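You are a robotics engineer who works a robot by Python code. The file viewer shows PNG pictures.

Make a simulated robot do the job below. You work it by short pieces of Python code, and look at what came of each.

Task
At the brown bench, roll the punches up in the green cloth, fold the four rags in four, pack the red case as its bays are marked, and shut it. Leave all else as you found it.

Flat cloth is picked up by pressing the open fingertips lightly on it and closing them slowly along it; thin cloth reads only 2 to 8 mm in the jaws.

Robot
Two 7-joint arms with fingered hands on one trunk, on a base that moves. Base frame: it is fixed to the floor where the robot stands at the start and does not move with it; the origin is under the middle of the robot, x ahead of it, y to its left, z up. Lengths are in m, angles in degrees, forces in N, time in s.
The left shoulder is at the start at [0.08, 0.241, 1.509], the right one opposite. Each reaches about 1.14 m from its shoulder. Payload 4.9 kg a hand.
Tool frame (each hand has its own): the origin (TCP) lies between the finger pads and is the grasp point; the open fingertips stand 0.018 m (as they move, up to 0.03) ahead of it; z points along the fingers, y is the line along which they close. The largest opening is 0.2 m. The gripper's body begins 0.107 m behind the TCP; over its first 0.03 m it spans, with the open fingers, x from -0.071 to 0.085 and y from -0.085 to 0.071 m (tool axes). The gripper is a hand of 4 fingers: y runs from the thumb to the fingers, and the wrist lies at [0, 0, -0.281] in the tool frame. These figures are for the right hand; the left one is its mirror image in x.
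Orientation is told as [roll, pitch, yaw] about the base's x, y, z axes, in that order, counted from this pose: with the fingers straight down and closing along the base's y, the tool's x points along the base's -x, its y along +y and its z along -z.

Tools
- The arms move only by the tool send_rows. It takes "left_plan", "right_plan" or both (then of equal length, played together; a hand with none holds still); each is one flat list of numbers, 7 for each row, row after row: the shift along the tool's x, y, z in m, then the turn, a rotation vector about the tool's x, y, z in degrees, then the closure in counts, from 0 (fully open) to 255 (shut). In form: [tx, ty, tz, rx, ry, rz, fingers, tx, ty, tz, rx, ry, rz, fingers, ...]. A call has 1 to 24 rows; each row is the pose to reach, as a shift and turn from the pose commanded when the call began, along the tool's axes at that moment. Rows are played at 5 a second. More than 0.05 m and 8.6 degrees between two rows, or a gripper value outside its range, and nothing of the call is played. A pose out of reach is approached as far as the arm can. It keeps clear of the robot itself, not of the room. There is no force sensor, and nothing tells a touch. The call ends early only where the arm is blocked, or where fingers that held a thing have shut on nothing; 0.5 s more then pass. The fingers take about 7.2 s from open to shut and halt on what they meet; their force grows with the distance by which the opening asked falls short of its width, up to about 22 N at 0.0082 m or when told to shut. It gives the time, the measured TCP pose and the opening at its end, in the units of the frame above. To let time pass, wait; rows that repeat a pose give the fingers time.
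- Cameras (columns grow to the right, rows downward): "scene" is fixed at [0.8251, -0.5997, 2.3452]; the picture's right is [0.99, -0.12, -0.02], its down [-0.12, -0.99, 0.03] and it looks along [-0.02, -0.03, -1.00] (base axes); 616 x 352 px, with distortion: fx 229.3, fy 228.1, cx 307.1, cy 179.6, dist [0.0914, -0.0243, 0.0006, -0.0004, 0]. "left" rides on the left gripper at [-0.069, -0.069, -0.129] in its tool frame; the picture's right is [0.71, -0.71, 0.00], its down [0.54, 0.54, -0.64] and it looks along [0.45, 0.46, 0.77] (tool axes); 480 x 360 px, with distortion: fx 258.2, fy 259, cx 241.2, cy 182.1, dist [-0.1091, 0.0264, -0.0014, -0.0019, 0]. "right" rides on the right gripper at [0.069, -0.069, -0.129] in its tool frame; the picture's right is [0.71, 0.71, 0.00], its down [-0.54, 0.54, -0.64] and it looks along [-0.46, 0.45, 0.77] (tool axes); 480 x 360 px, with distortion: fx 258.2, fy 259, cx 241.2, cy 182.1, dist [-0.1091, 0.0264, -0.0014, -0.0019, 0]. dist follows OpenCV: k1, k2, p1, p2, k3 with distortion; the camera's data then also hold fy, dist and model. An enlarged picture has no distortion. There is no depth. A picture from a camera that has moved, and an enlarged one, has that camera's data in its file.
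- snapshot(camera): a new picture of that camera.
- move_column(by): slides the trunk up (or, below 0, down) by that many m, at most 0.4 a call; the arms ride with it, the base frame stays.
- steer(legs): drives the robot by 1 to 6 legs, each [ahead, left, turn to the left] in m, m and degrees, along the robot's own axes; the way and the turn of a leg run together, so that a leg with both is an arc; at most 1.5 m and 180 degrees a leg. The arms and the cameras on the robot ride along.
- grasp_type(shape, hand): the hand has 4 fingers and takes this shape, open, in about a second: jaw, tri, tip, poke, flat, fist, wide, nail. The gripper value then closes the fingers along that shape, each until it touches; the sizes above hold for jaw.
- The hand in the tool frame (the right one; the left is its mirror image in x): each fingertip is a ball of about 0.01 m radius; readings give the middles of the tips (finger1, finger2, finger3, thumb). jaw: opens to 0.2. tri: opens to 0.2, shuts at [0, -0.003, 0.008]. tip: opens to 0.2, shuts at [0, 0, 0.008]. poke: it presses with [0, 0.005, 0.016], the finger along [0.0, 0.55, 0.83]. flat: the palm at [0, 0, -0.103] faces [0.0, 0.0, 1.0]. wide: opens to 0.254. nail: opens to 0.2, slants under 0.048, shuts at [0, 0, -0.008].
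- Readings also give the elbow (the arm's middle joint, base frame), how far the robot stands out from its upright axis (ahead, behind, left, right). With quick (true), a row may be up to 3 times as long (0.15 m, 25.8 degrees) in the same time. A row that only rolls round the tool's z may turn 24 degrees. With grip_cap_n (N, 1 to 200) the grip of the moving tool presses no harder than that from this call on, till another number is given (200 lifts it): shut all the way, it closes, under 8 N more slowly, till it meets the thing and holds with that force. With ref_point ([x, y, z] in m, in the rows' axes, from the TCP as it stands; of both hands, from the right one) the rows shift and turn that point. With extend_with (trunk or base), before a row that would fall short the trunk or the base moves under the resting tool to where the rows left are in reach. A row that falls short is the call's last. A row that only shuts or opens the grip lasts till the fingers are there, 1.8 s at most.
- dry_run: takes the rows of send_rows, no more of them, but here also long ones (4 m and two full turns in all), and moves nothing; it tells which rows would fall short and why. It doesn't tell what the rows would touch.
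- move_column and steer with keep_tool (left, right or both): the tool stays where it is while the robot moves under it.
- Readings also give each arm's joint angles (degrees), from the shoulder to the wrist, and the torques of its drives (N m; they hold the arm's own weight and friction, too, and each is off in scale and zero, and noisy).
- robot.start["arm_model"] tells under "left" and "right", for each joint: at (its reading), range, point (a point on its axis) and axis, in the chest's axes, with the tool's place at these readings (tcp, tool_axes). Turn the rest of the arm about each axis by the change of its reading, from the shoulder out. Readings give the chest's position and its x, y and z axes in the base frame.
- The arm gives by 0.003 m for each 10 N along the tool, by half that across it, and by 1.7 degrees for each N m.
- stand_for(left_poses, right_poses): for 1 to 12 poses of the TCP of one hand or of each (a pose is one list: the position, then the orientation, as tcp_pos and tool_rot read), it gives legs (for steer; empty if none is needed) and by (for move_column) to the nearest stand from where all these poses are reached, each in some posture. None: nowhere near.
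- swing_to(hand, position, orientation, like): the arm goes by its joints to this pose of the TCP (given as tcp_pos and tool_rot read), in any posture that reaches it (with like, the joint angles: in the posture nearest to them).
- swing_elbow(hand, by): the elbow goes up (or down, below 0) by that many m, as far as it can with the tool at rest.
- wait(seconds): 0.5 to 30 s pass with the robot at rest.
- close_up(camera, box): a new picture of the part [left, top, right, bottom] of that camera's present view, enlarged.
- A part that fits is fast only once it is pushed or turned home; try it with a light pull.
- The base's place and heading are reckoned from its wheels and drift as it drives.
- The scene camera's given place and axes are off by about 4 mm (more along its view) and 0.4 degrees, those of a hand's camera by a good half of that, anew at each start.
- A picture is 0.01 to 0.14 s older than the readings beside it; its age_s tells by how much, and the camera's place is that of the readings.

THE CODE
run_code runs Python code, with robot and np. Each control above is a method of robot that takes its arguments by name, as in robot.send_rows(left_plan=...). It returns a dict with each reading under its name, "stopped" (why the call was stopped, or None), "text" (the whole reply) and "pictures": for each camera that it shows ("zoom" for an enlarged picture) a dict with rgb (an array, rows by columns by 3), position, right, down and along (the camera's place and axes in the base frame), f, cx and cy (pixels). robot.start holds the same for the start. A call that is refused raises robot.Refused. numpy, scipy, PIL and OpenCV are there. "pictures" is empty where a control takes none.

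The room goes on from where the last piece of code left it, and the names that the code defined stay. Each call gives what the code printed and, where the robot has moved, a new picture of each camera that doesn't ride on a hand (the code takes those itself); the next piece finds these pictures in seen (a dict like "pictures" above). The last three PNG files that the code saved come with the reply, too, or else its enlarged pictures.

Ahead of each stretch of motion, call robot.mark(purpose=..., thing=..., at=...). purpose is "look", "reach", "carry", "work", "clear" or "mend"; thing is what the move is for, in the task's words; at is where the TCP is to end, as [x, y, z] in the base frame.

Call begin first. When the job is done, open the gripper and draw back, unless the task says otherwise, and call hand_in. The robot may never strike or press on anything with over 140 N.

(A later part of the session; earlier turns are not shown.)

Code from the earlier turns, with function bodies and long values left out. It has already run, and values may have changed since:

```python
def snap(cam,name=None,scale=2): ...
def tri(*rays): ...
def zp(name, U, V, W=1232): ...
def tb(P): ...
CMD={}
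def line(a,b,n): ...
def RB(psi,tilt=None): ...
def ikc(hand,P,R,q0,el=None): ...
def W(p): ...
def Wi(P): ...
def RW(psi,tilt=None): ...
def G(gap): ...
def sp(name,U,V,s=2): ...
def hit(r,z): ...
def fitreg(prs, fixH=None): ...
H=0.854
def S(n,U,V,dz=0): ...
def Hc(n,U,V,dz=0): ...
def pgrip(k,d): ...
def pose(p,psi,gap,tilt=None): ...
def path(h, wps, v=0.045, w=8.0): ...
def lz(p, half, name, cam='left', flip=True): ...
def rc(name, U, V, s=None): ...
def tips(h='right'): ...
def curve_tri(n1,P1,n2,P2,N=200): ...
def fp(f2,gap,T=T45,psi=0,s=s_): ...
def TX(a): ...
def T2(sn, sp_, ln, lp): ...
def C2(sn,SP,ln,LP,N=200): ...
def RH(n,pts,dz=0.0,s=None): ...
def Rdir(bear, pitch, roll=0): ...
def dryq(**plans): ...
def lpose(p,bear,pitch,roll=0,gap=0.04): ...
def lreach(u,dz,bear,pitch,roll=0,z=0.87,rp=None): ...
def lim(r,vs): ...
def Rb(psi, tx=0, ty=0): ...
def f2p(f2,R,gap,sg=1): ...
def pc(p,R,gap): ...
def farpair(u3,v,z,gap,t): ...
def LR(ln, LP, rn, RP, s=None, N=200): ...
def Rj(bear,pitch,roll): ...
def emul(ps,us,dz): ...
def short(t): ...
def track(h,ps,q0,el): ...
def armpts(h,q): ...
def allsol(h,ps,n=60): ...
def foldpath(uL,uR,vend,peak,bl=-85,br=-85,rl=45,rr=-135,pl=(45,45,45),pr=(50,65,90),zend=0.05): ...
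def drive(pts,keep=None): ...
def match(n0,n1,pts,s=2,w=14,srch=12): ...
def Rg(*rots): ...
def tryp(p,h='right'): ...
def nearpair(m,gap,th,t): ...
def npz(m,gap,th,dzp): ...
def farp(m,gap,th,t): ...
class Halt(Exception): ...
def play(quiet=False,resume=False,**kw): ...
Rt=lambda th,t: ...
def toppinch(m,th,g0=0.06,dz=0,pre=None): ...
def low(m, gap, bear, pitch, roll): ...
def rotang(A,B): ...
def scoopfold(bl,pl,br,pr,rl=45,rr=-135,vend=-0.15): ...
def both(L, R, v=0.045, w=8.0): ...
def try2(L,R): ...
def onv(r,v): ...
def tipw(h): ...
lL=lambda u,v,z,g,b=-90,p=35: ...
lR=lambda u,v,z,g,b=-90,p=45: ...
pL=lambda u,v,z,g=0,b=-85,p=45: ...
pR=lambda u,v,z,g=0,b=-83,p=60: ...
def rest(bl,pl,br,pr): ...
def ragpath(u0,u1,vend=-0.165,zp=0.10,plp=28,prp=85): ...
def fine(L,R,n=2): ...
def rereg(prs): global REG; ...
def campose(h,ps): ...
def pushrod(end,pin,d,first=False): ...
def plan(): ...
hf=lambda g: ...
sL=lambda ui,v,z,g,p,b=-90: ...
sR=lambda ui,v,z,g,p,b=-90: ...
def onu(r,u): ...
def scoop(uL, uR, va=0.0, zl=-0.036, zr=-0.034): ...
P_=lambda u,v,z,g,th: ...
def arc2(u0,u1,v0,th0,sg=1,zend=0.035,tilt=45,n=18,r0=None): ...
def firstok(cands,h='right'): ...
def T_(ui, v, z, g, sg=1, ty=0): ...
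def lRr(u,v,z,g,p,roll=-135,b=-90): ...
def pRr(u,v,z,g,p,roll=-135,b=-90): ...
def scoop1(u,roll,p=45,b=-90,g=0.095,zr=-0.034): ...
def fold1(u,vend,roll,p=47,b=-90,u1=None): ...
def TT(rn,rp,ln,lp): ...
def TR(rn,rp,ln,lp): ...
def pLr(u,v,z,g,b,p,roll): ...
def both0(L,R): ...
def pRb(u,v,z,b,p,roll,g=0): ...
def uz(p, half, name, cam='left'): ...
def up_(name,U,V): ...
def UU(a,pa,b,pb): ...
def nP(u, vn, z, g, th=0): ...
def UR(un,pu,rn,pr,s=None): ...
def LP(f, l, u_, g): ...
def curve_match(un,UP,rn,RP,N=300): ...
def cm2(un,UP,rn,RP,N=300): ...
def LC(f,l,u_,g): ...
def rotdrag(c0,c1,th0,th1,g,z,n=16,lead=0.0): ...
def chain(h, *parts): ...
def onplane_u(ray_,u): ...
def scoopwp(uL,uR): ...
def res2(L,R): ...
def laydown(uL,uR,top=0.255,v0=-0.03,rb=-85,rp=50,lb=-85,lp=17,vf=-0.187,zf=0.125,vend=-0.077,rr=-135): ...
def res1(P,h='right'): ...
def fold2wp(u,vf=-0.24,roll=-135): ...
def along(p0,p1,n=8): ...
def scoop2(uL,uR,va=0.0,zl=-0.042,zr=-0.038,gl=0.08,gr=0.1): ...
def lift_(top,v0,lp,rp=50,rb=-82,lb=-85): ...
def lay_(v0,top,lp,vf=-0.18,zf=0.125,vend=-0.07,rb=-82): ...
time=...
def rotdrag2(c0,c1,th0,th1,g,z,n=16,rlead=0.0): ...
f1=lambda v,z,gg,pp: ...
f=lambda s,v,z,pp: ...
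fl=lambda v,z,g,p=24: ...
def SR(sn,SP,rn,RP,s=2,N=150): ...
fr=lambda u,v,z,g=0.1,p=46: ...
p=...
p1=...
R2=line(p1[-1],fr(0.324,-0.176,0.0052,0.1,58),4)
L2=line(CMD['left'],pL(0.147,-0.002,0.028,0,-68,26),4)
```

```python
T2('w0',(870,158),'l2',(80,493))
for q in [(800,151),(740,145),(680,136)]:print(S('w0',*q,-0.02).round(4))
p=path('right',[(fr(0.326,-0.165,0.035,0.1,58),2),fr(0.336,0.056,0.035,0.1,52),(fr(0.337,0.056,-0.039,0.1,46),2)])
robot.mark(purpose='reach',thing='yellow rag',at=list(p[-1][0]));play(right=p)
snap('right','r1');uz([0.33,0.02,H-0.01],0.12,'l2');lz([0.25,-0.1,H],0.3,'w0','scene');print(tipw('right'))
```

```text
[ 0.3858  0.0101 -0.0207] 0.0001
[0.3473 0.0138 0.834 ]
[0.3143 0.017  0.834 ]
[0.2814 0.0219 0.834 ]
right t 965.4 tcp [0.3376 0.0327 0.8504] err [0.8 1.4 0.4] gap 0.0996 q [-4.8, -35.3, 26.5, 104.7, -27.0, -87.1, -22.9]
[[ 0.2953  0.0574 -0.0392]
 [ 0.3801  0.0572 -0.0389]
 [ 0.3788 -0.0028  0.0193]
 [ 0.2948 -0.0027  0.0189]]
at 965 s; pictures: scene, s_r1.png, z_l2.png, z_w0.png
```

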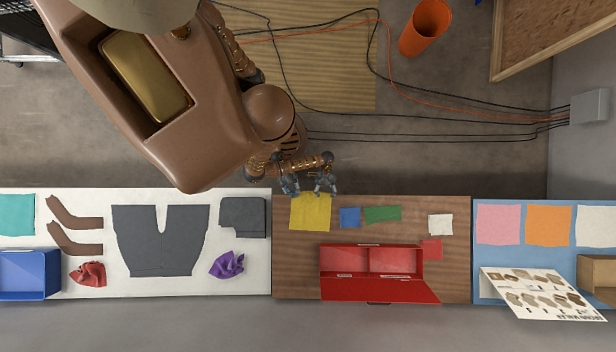

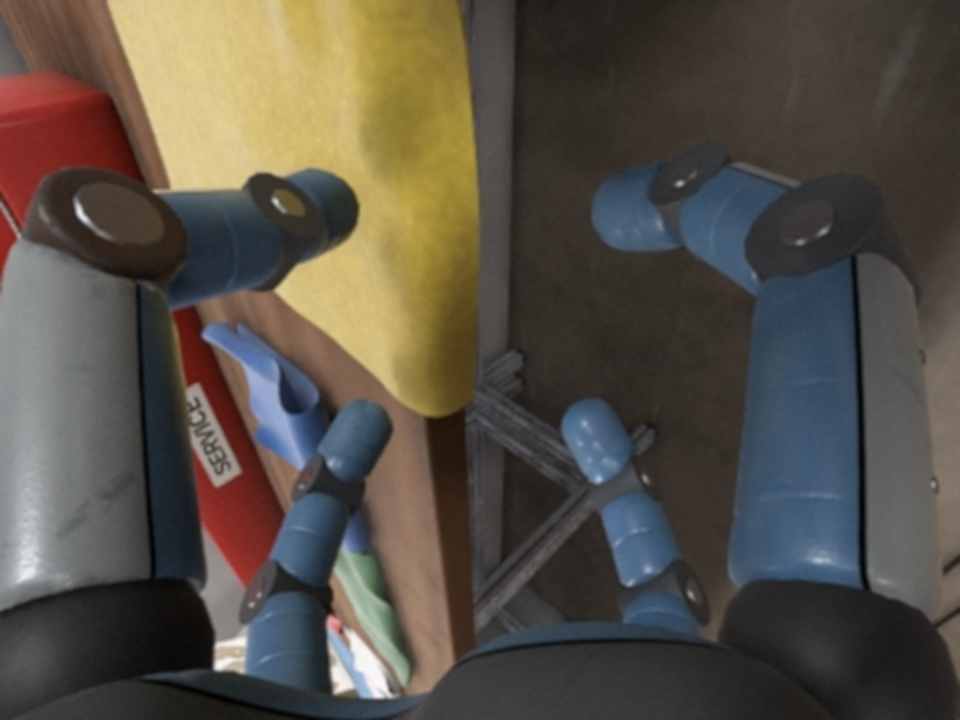

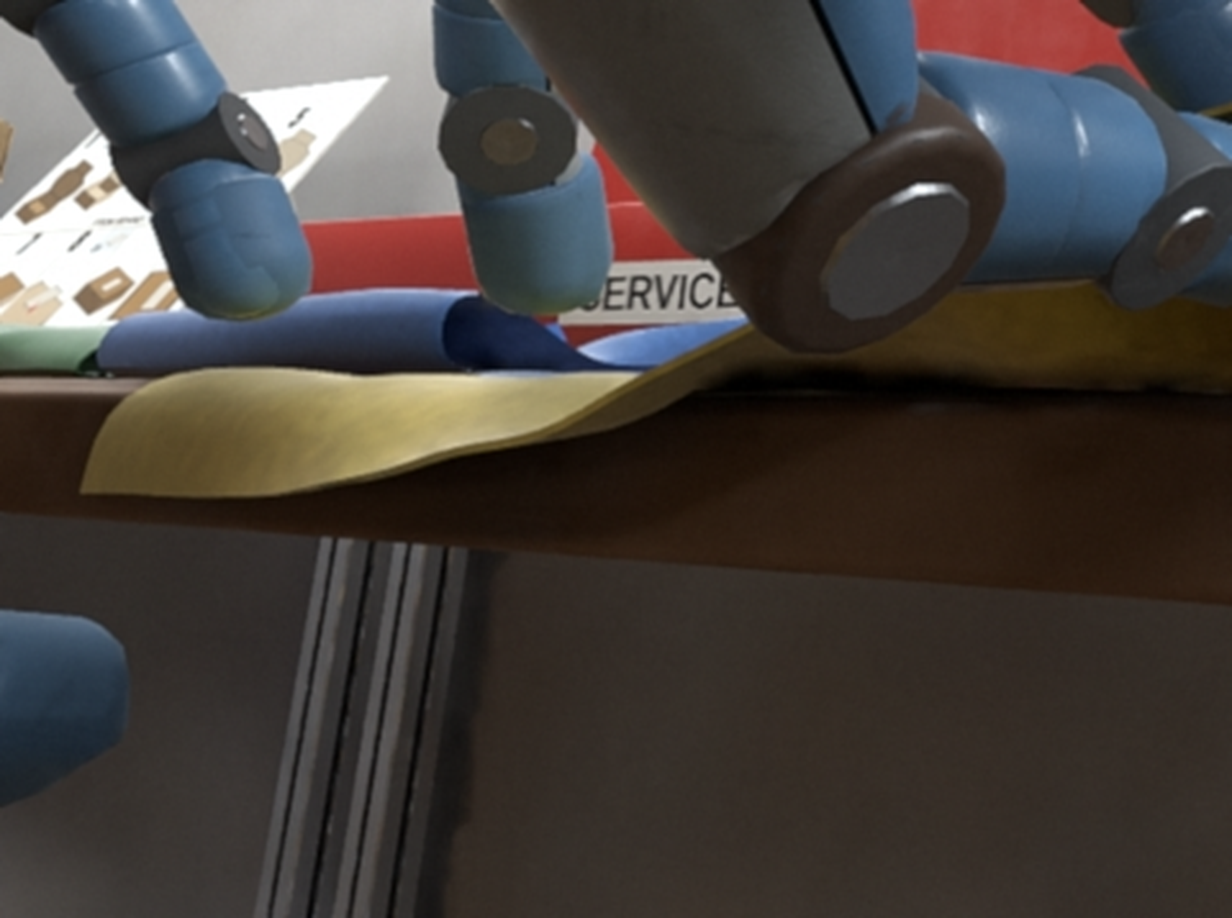

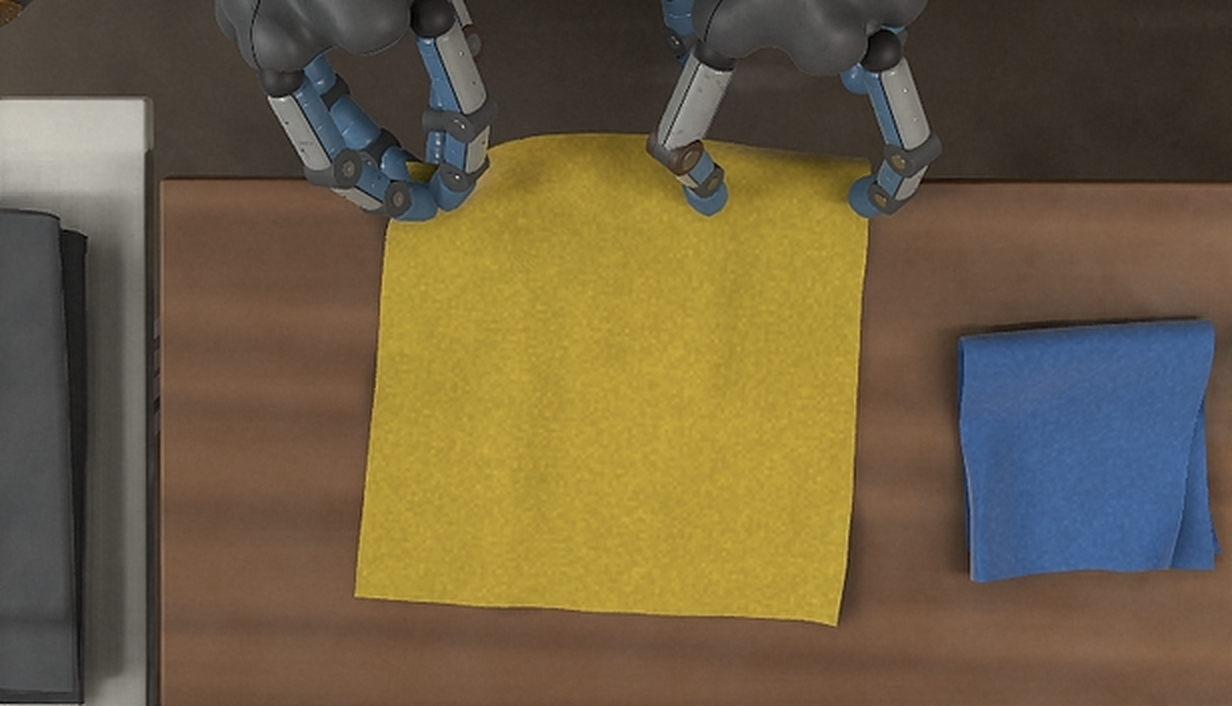

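```python
def tips_of(ps):
    P,R,c=ps;r=(1-c/255)*0.1+0.0095
    return np.array([Wi(P+R@t)-[0,0,H] for t in([r,0,.008],[0,r,.008],[-r,0,.008],[0,-r,.008])]).round(4)
t=tips_of(lRr(0.325,0.01,-0.035,0.1,46,-135+8));low2=t[np.argsort(t[:,2])[:2]];sg=1 if low2[np.argmin(low2[:,0]),2]>low2[np.argmax(low2[:,0]),2] else -1
print(sg,t)
def fs(u,v,z,g,dr,p=46):
    # rolled by dr, lower tips kept at the same v by a turn of the bearing
    best=None
    for b in np.arange(-102,-77,0.5):
        ps=lRr(u,v,z,g,p,-135+sg*dr,b);t=tips_of(ps);l=t[np.argsort(t[:,2])[:2]];e=abs(l[0,1]-l[1,1])
        if best is None or e<best[0]:best=(e,ps,l)
    e,ps,l=best;ps[0]=ps[0]+(W([u,v,H+z])-W(l.mean(0)+[0,0,H]));return ps
wp=[(fs(0.328,0.028,-0.037,0.1,5),2),(fs(0.326,0.0085,-0.036,0.098,6),2),(fs(0.327,0.0093,-0.026,0.092,7),2),(fs(0.331,0.0098,-0.014,0.079,5),3),(fs(0.341,0.0105,-0.002,0.061,0),4),(fs(0.353,0.0098,0.009,0.035,0),5),(lR(0.362,0.005,0.0125,0,-90,48),8)]
for w_ in wp[1:4]:print(tips_of(w_[0]))
p=path('right',wp);print(tryp(p))
```

```text
-1 [[ 0.2892  0.0139 -0.0388]
 [ 0.3725  0.0055 -0.0306]
 [ 0.3608 -0.0544  0.0272]
 [ 0.2775 -0.046   0.0191]]
[[ 0.2848  0.0087 -0.033 ]
 [ 0.3673  0.0084 -0.039 ]
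 [ 0.3713 -0.0513  0.0181]
 [ 0.2887 -0.051   0.0241]]
[[ 0.2879  0.0093 -0.0227]
 [ 0.3661  0.0093 -0.0293]
 [ 0.3708 -0.0473  0.0248]
 [ 0.2926 -0.0474  0.0314]]
[[ 0.2964  0.0097 -0.0119]
 [ 0.3656  0.0099 -0.0161]
 [ 0.3686 -0.0401  0.0318]
 [ 0.2994 -0.0402  0.036 ]]
True
at 965 s; pictures: scene
```

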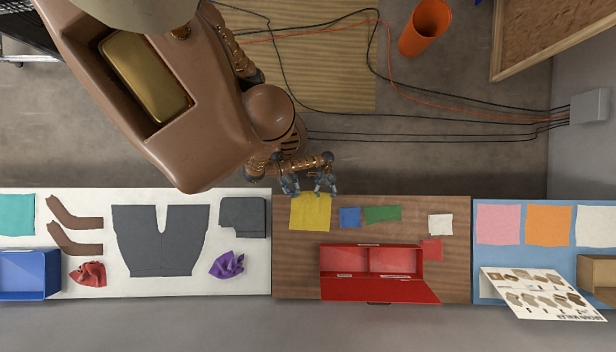

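```python
p=path('right',wp[:4]);robot.mark(purpose='reach',thing='yellow rag',at=list(wp[-1][0][0]));play(right=p,grip_cap_n=14,resume=True)
snap('right','r1');uz([0.33,0.02,H-0.01],0.12,'l2');print(tipw('right'))
```

```text
right t 967.7 tcp [ 0.3335 -0.0064  0.8716] err [1.1 3.1 1.9] gap 0.078 q [-5.5, -36.5, 32.1, 106.4, -23.7, -88.1, -30.1]
[[ 0.298   0.0127 -0.0096]
 [ 0.365   0.0127 -0.0136]
 [ 0.3673 -0.0356  0.0342]
 [ 0.3002 -0.0363  0.0376]]
at 968 s; pictures: scene, s_r1.png, z_l2.png
```

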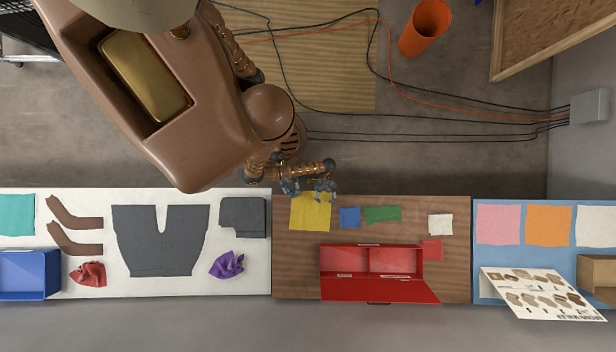

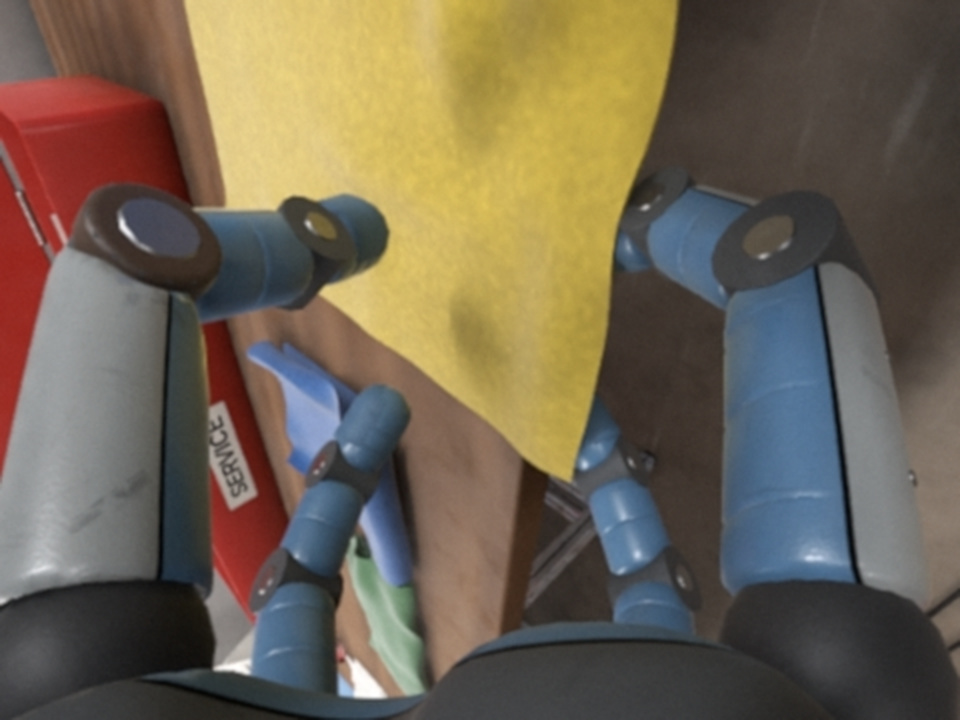

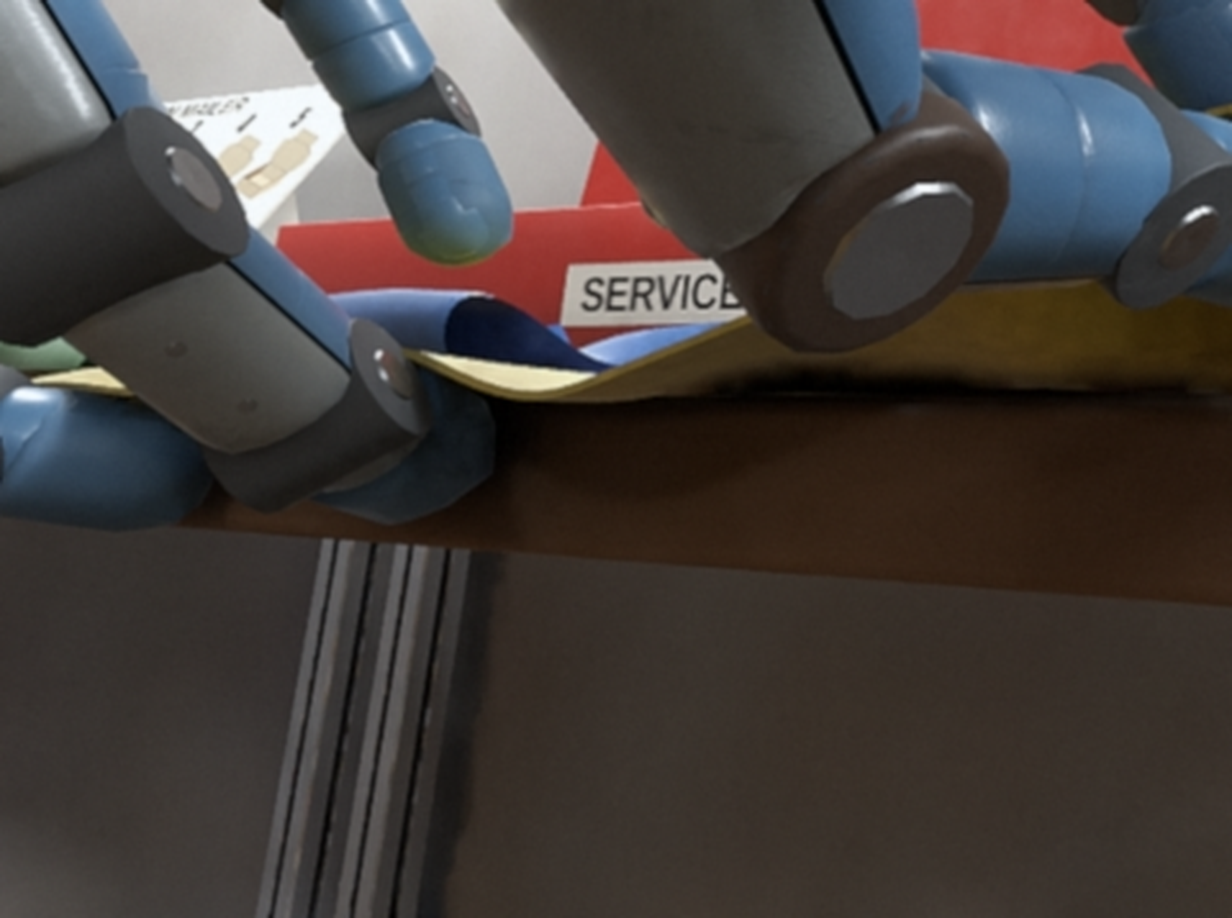

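```python
p=path('right',wp[4:]);play(right=p,grip_cap_n=14,resume=True)
snap('right','r1');lz([0.25,-0.1,H],0.3,'w0','scene');print(tipw('right'),tipw('left'))
```

```text
right t 971.7 tcp [0.3625 0.0073 0.8776] err [0.8 1.8 0.7] gap 0.0 q [-6.2, -34.9, 33.3, 107.6, -22.5, -87.4, -29.7]
[[ 0.3494  0.0112  0.0087]
 [ 0.3693  0.0062  0.0075]
 [ 0.3709 -0.0083  0.0202]
 [ 0.3556 -0.0052  0.0202]] [[ 0.1372  0.0032  0.0206]
 [ 0.1422 -0.0063  0.0378]
 [ 0.1554  0.0004  0.0376]
 [ 0.1544  0.0076  0.0207]]
at 972 s; pictures: scene, s_r1.png, z_w0.png
```

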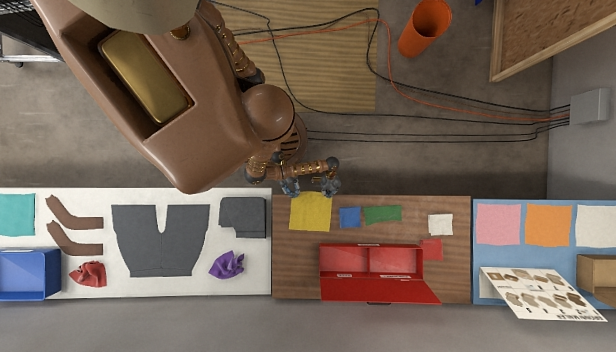

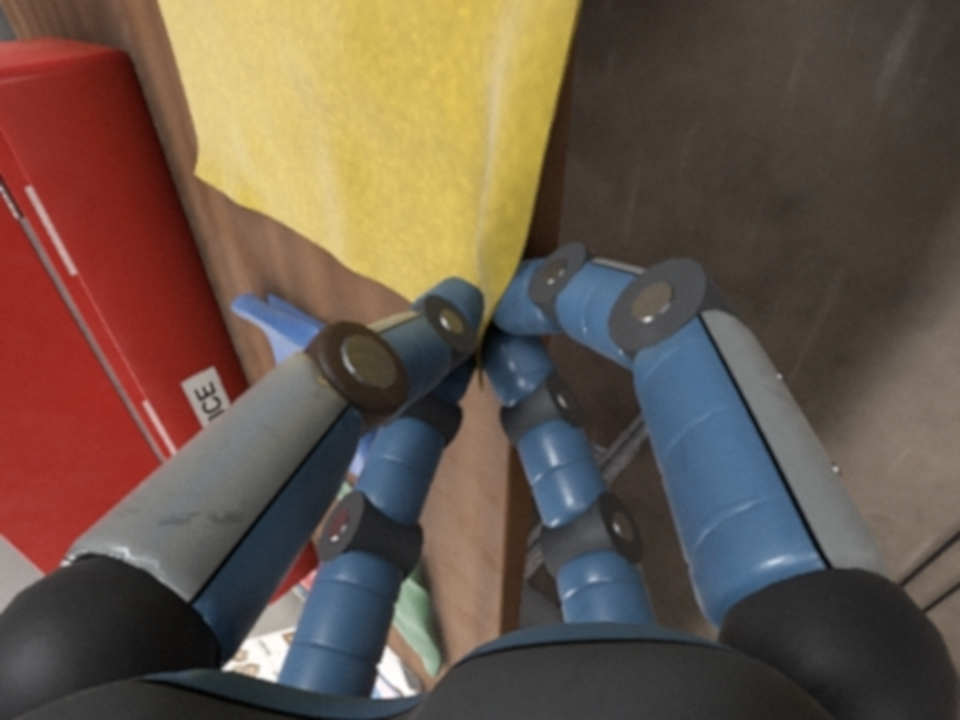

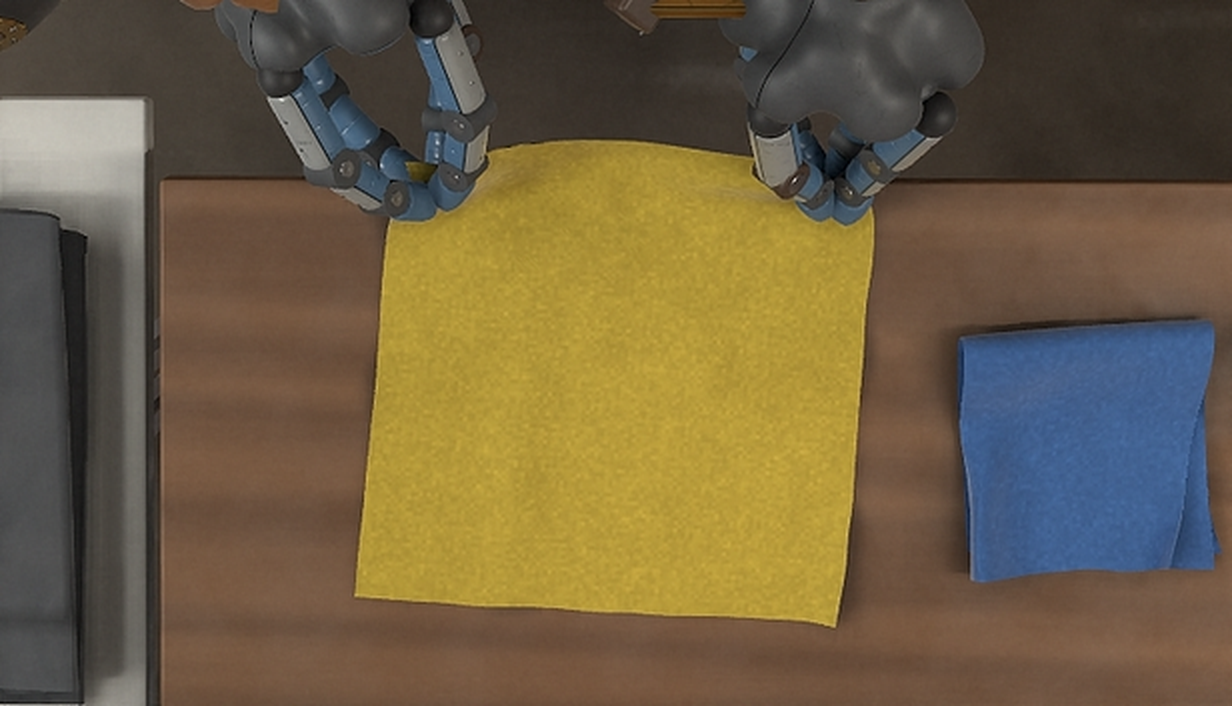

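```python
uL,uR=0.145,0.362
def lift2(top,v0,lp,lb,dz=0.007,rp=50,rb=-82):
    return [(pL(uL,0.0,0.1,0,lb,24),3),(pL(uL,v0+0.008,0.185,0,lb,lp+6),4),(pL(uL,v0,top,0,lb,lp),5)],[pR(uR,0.0,0.1,0,-88,48),pR(uR,v0+0.008,0.185+dz,0,rb,rp),pR(uR,v0,top+dz,0,rb,rp)]
def lay2(lb,dv=0):
    pts=[(-0.038,0.237,9,50,2),(-0.075,0.213,12,50,2),(-0.12,0.172,17,50,3),(-0.156,0.137,20,50,3),(-0.169,0.12,22,50,2)]
    return [(pL(uL,v+dv,z,0,lb,a),n) for v,z,a,b,n in pts],[pR(uR,v+dv+0.002,z+0.006,0,-82,b) for v,z,a,b,n in pts]
def back2(lb,vend,d0=0.0,dv=0):
    pts=[(-0.147+dv,0.108,25,50,2,0.25),(-0.113+dv,0.085,28,51,3,0.5),(vend-0.027,0.056,31,52,3,0.85),(vend,0.027,34,54,3,1)]
    return [(pL(uL-d*d0,v,z,0,lb,a),n) for v,z,a,b,n,d in pts],[pR(uR-d*d0,v+0.002+0.006*d,z+0.006-0.008*d,0,-82,b) for v,z,a,b,n,d in pts]
for lb in(-70,-76):
    L,R=lift2(0.255,-0.02,7,lb);L2,R2=lay2(lb);L3,R3=back2(lb,-0.053)
    print(lb,res2([x[0] for x in L+L2+L3],R+R2+R3))
```

```text
-70 OK
-76 OK
at 972 s; pictures: scene
```

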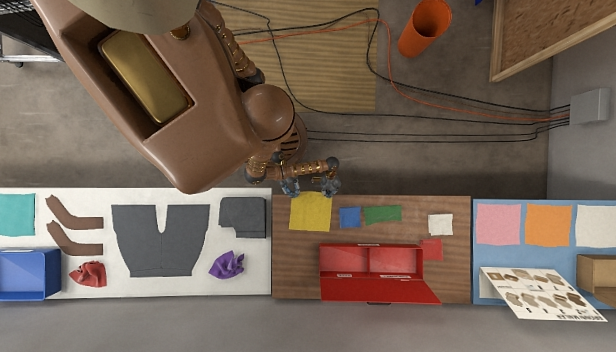

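```python
lb=-72;L,R=lift2(0.255,-0.02,7,lb);Lp,Rp=both(L,R)
robot.mark(purpose='work',thing='yellow rag',at=list(Rp[-1][0]));play(left=Lp,right=Rp,resume=True)
time.sleep(1.5);snap('right','r1');snap('left','l1');lz([0.25,-0.1,H],0.3,'w0','scene')
```

```text
left t 975.2 tcp [ 0.1428 -0.0115  1.1111] err [0.4 0.9 1.1] gap 0.0111 q [-36.7, 14.9, -77.5, 89.2, -20.6, -11.2, -9.6]
right t 975.2 tcp [ 0.3604 -0.0131  1.1232] err [-0.7  1.9  1.1] gap 0.0 q [-6.8, -42.7, 48.9, 141.4, -9.5, -106.5, -51.9]
at 978 s; pictures: scene, s_r1.png, s_l1.png, z_w0.png
```

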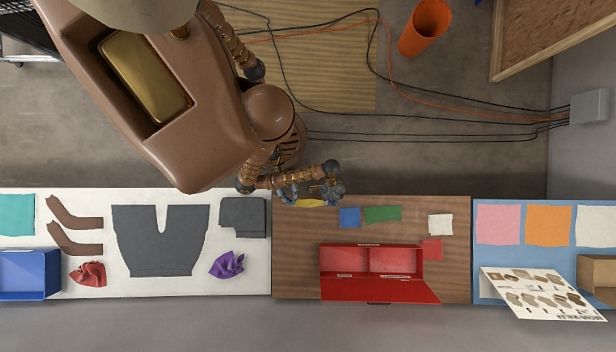

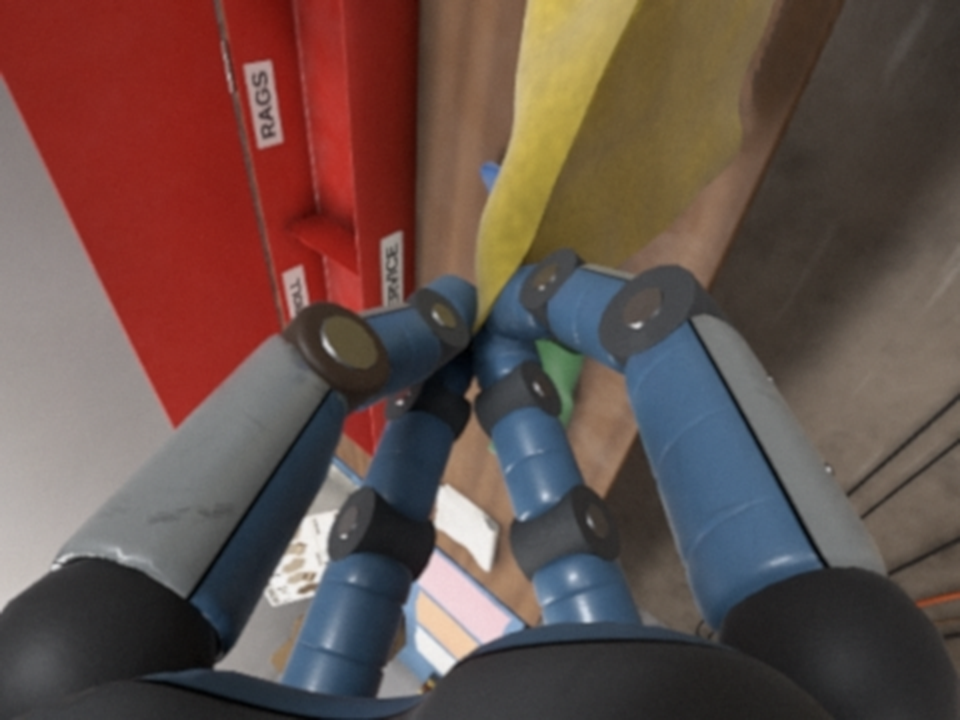

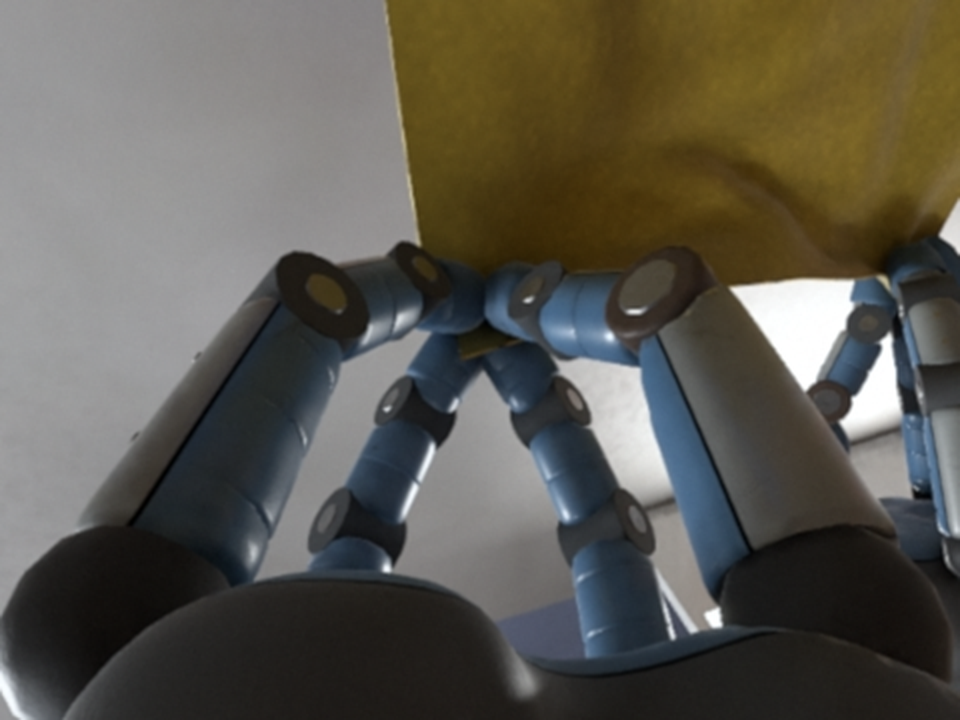

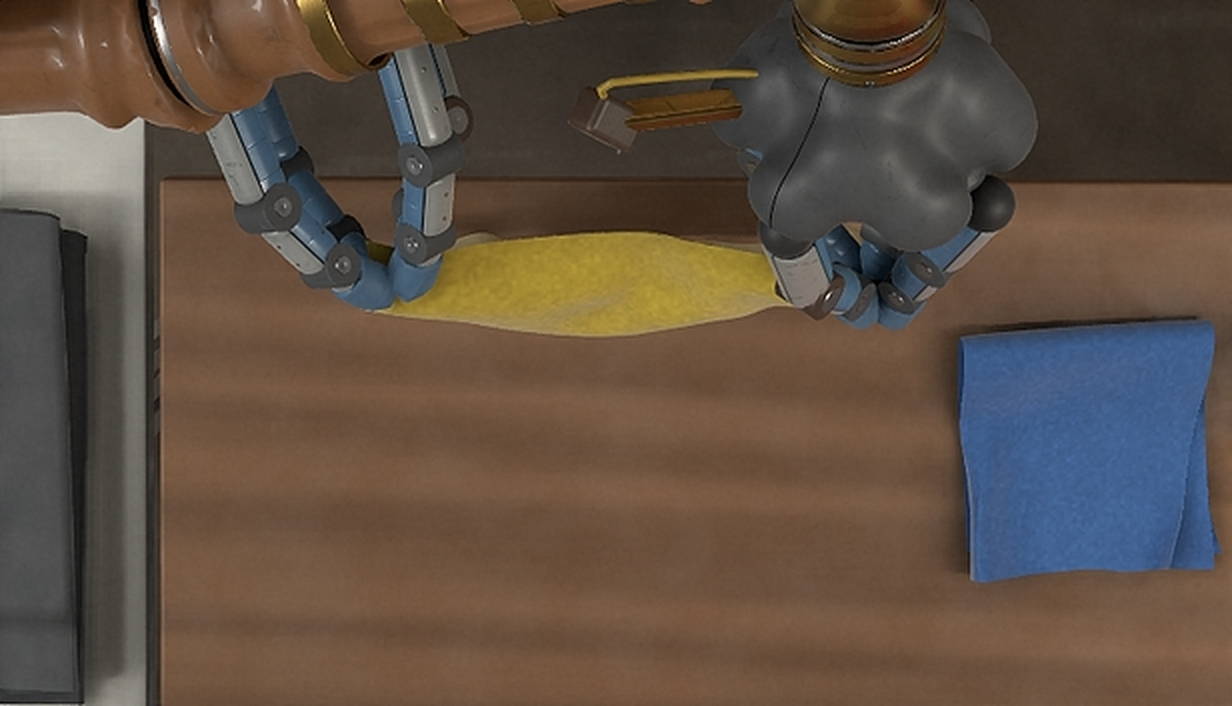

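```python
for u_ in(0.365,0.372,0.38):print(onu(rc('r1',742,143,2),u_).round(4))
time.sleep(1);lz([0.34,-0.03,H],0.12,'r2','right',False)
```

```text
[ 0.365  -0.023  -0.0251]
[ 0.372  -0.0278 -0.049 ]
[ 0.38   -0.0333 -0.0764]
at 978 s; pictures: z_r2.png
```

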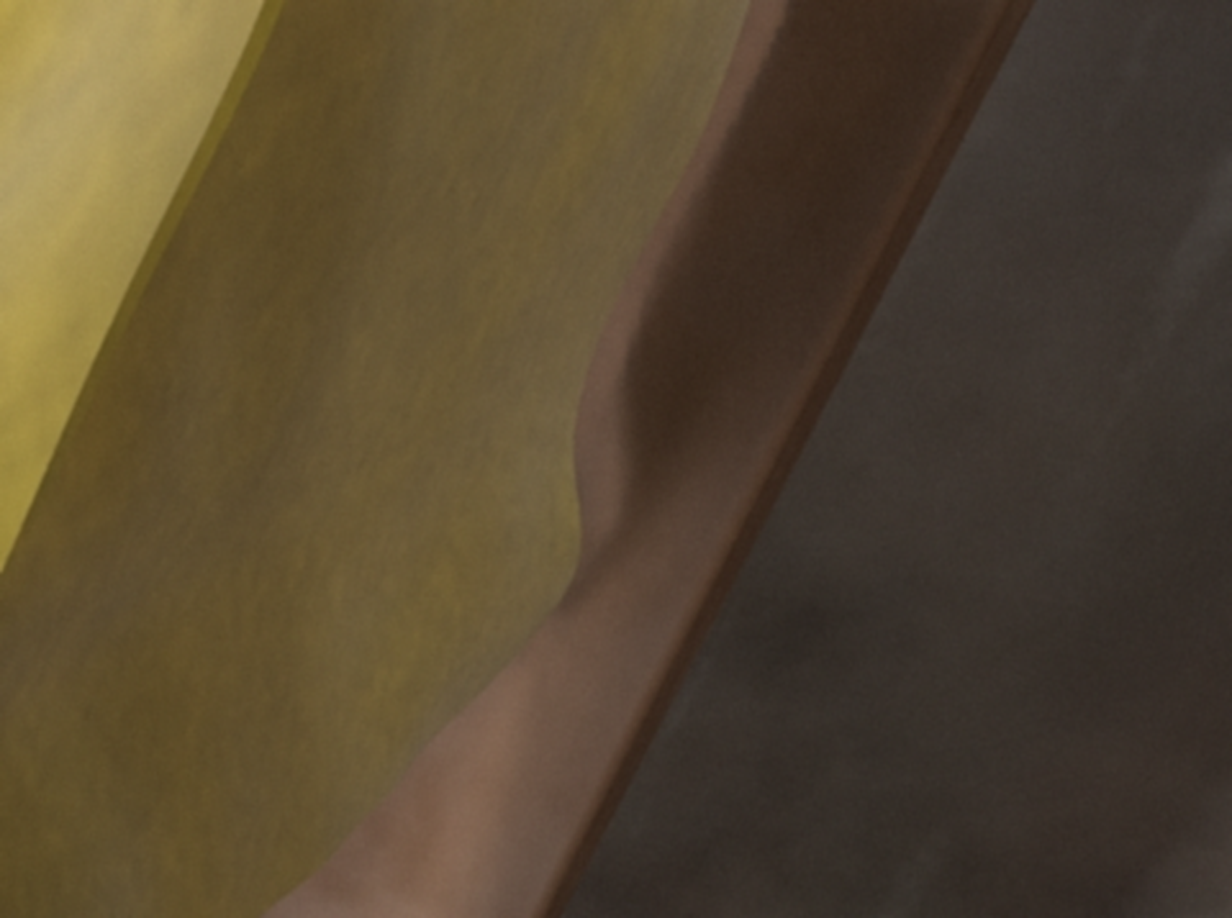

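```python
for zl_,zr_,lp in((0.274,0.284,5),(0.27,0.282,3),(0.264,0.28,3)):
    Lp,Rp=both([(pL(uL,-0.02,zl_,0,lb,lp),3)],[pR(uR,-0.02,zr_,0,-82,50)])
    if try2(Lp,Rp):break
play(left=Lp,right=Rp,resume=True);time.sleep(1.5);lz([0.34,-0.03,H],0.12,'r2','right',False);lz([0.25,-0.1,H],0.3,'w0','scene')
```

```text
left t 979.4 tcp [ 0.1419 -0.0113  1.1294] err [-0.5  1.2  0.7] gap 0.0111 q [-36.2, 14.4, -77.3, 90.6, -20.9, -10.5, -9.8]
right t 979.4 tcp [ 0.3605 -0.0133  1.1447] err [-0.6  1.7  0.6] gap 0.0 q [-7.7, -42.1, 51.5, 143.5, -8.7, -109.2, -53.8]
at 980 s; pictures: scene, z_r2.png, z_w0.png
```

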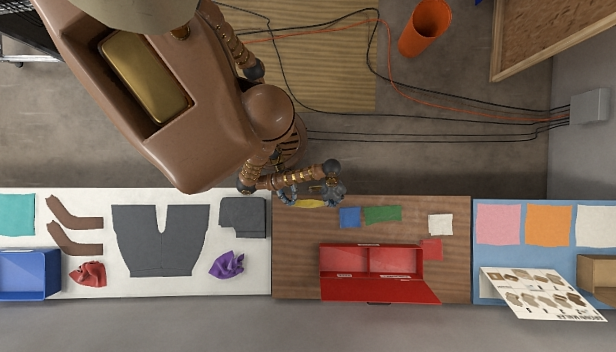

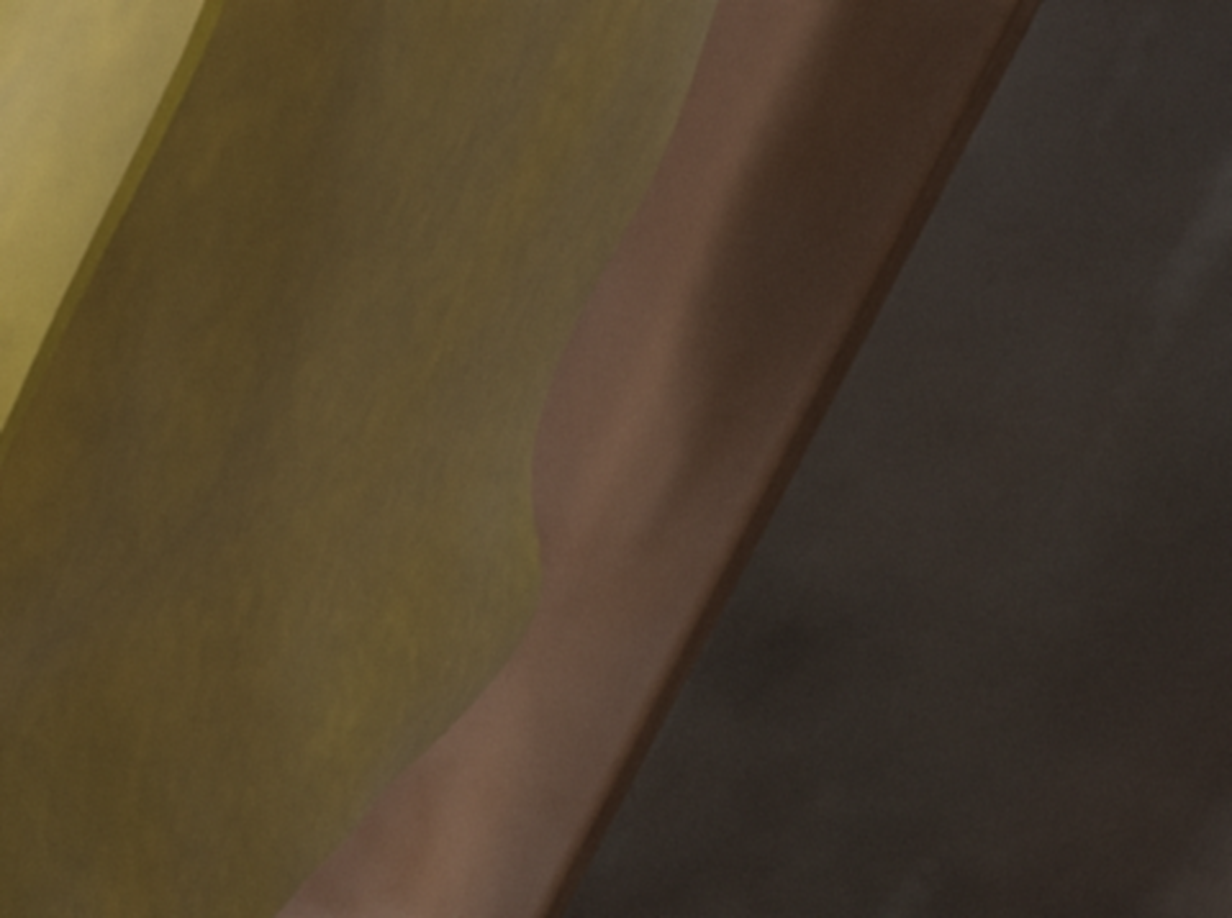

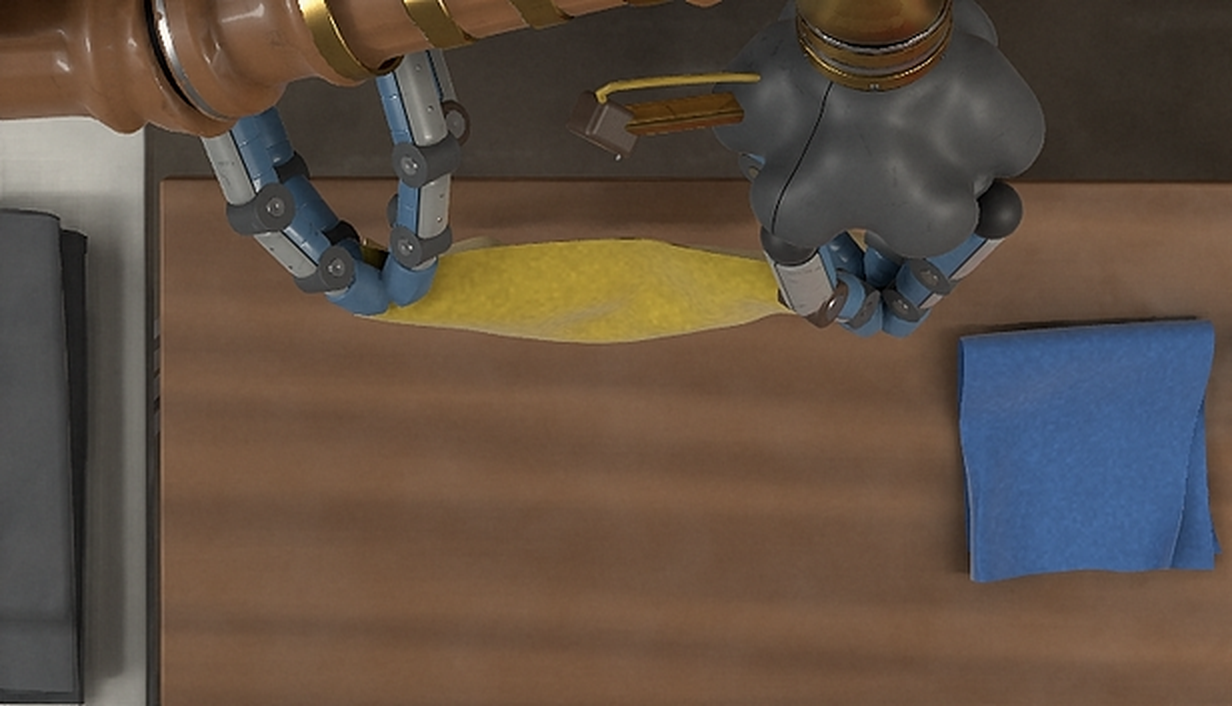

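```python
pts=[(-0.036,0.243,8,50,2),(-0.085,0.222,12,50,2),(-0.135,0.18,17,50,3),(-0.17,0.14,20,50,3),(-0.18,0.122,22,50,2)]
Lp,Rp=both([(pL(uL,v,z,0,lb,a),n) for v,z,a,b,n in pts],[pR(uR,v+0.002,z+0.006,0,-82,b) for v,z,a,b,n in pts])
if try2(Lp,Rp):
    robot.mark(purpose='work',thing='yellow rag',at=list(Rp[-1][0]));play(left=Lp,right=Rp,resume=True)
    snap('right','r1');snap('left','l1');lz([0.25,-0.1,H],0.3,'w0','scene')
```

```text
left t 983.3 tcp [ 0.1433 -0.1715  0.9794] err [0.7 1.3 0.4] gap 0.0102 q [-92.5, 35.2, -34.6, 40.2, -43.5, -7.2, 21.3]
right t 983.3 tcp [ 0.3614 -0.171   0.9891] err [0.3 1.9 1. ] gap 0.0 q [-7.2, -44.3, 56.8, 114.1, -3.8, -78.0, -54.2]
at 984 s; pictures: scene, s_r1.png, s_l1.png, z_w0.png
```

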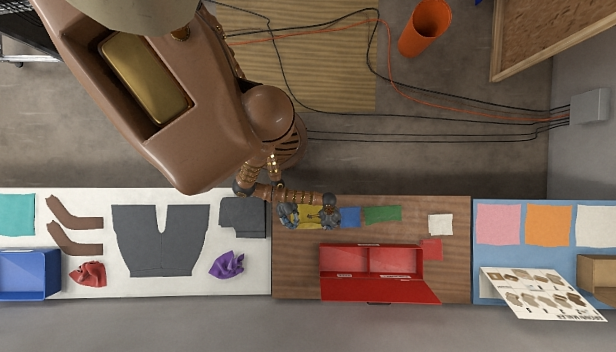

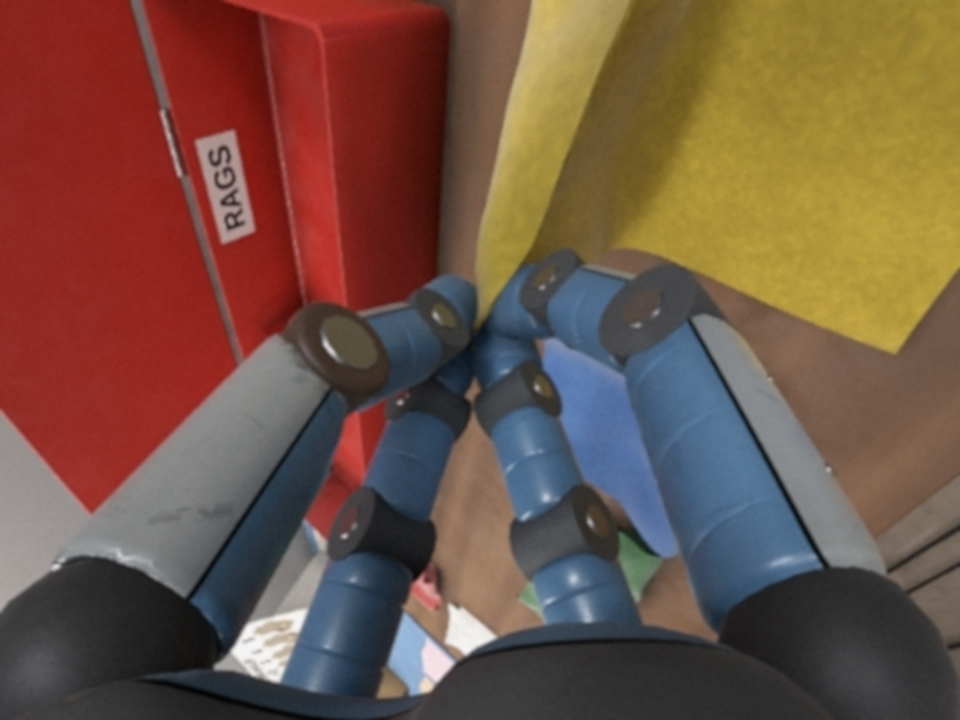

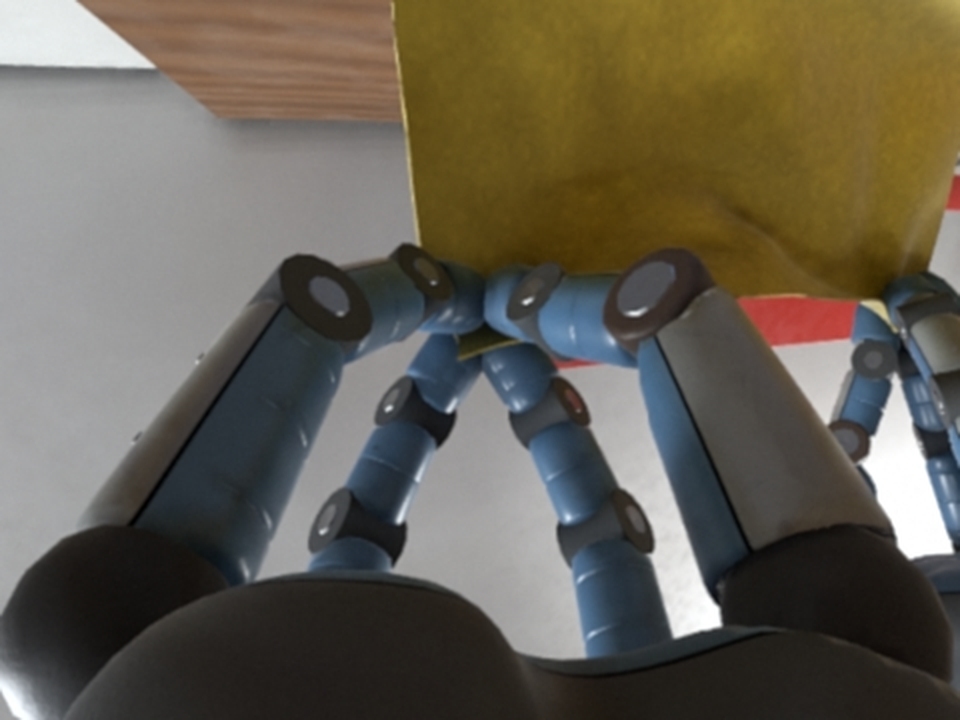

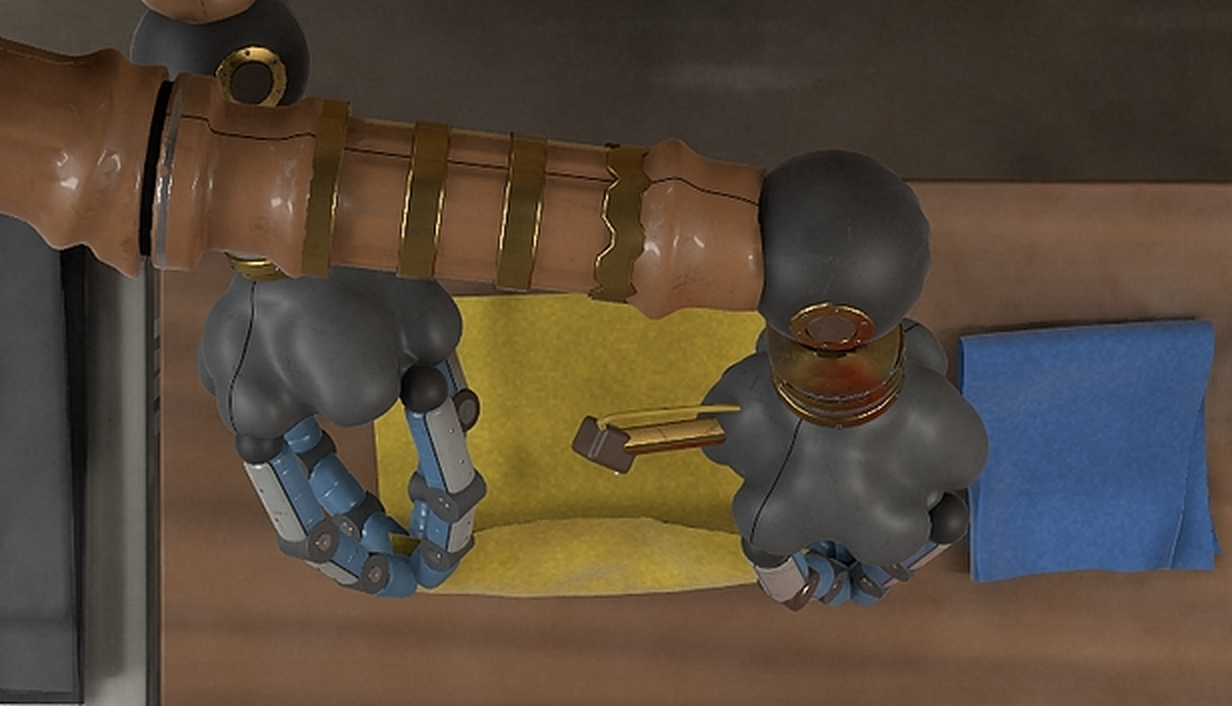

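```python
RH('r1',[(897,352),(959,270),(690,260)],0.001,2);print(S('w0',470,295),S('w0',560,293),S('w0',375,430),S('w0',380,490))
```

```text
(897, 352) [ 0.3701 -0.0537]
(959, 270) [ 0.3299 -0.0561]
(690, 260) [ 0.3765 -0.1495]
[ 0.167  -0.0634  0.854 ] [ 0.216  -0.0622  0.854 ] [ 0.1152 -0.1375  0.854 ] [ 0.1179 -0.1704  0.854 ]
at 984 s; pictures: none, as the robot has not moved
```

```python
pts=[(-0.164,0.108,25,50,2,0.3),(-0.137,0.085,28,51,2,0.55),(-0.107,0.056,32,52,3,0.85),(-0.084,0.028,35,54,3,1)]
d0=0.014
Lp,Rp=both([(pL(uL-d*d0,v,z,0,lb,a),n) for v,z,a,b,n,d in pts],[pR(uR-d*d0,v+0.002+0.003*d,z+0.006-0.008*d,0,-82,b) for v,z,a,b,n,d in pts])
if try2(Lp,Rp):
    robot.mark(purpose='work',thing='yellow rag',at=list(Rp[-1][0]));play(left=Lp,right=Rp,resume=True)
    snap('right','r1');snap('left','l1');lz([0.25,-0.1,H],0.3,'w0','scene')
```

```text
left t 986.8 tcp [ 0.1288 -0.0771  0.8868] err [-0.1  0.7  0.2] gap 0.0102 q [-73.7, 32.7, -66.4, 50.9, -9.9, -19.3, 4.1]
right t 986.8 tcp [ 0.3475 -0.0725  0.8877] err [0.4 1.8 1.2] gap 0.0 q [-2.2, -40.9, 41.7, 109.3, -10.4, -74.2, -45.5]
at 987 s; pictures: scene, s_r1.png, s_l1.png, z_w0.png
```

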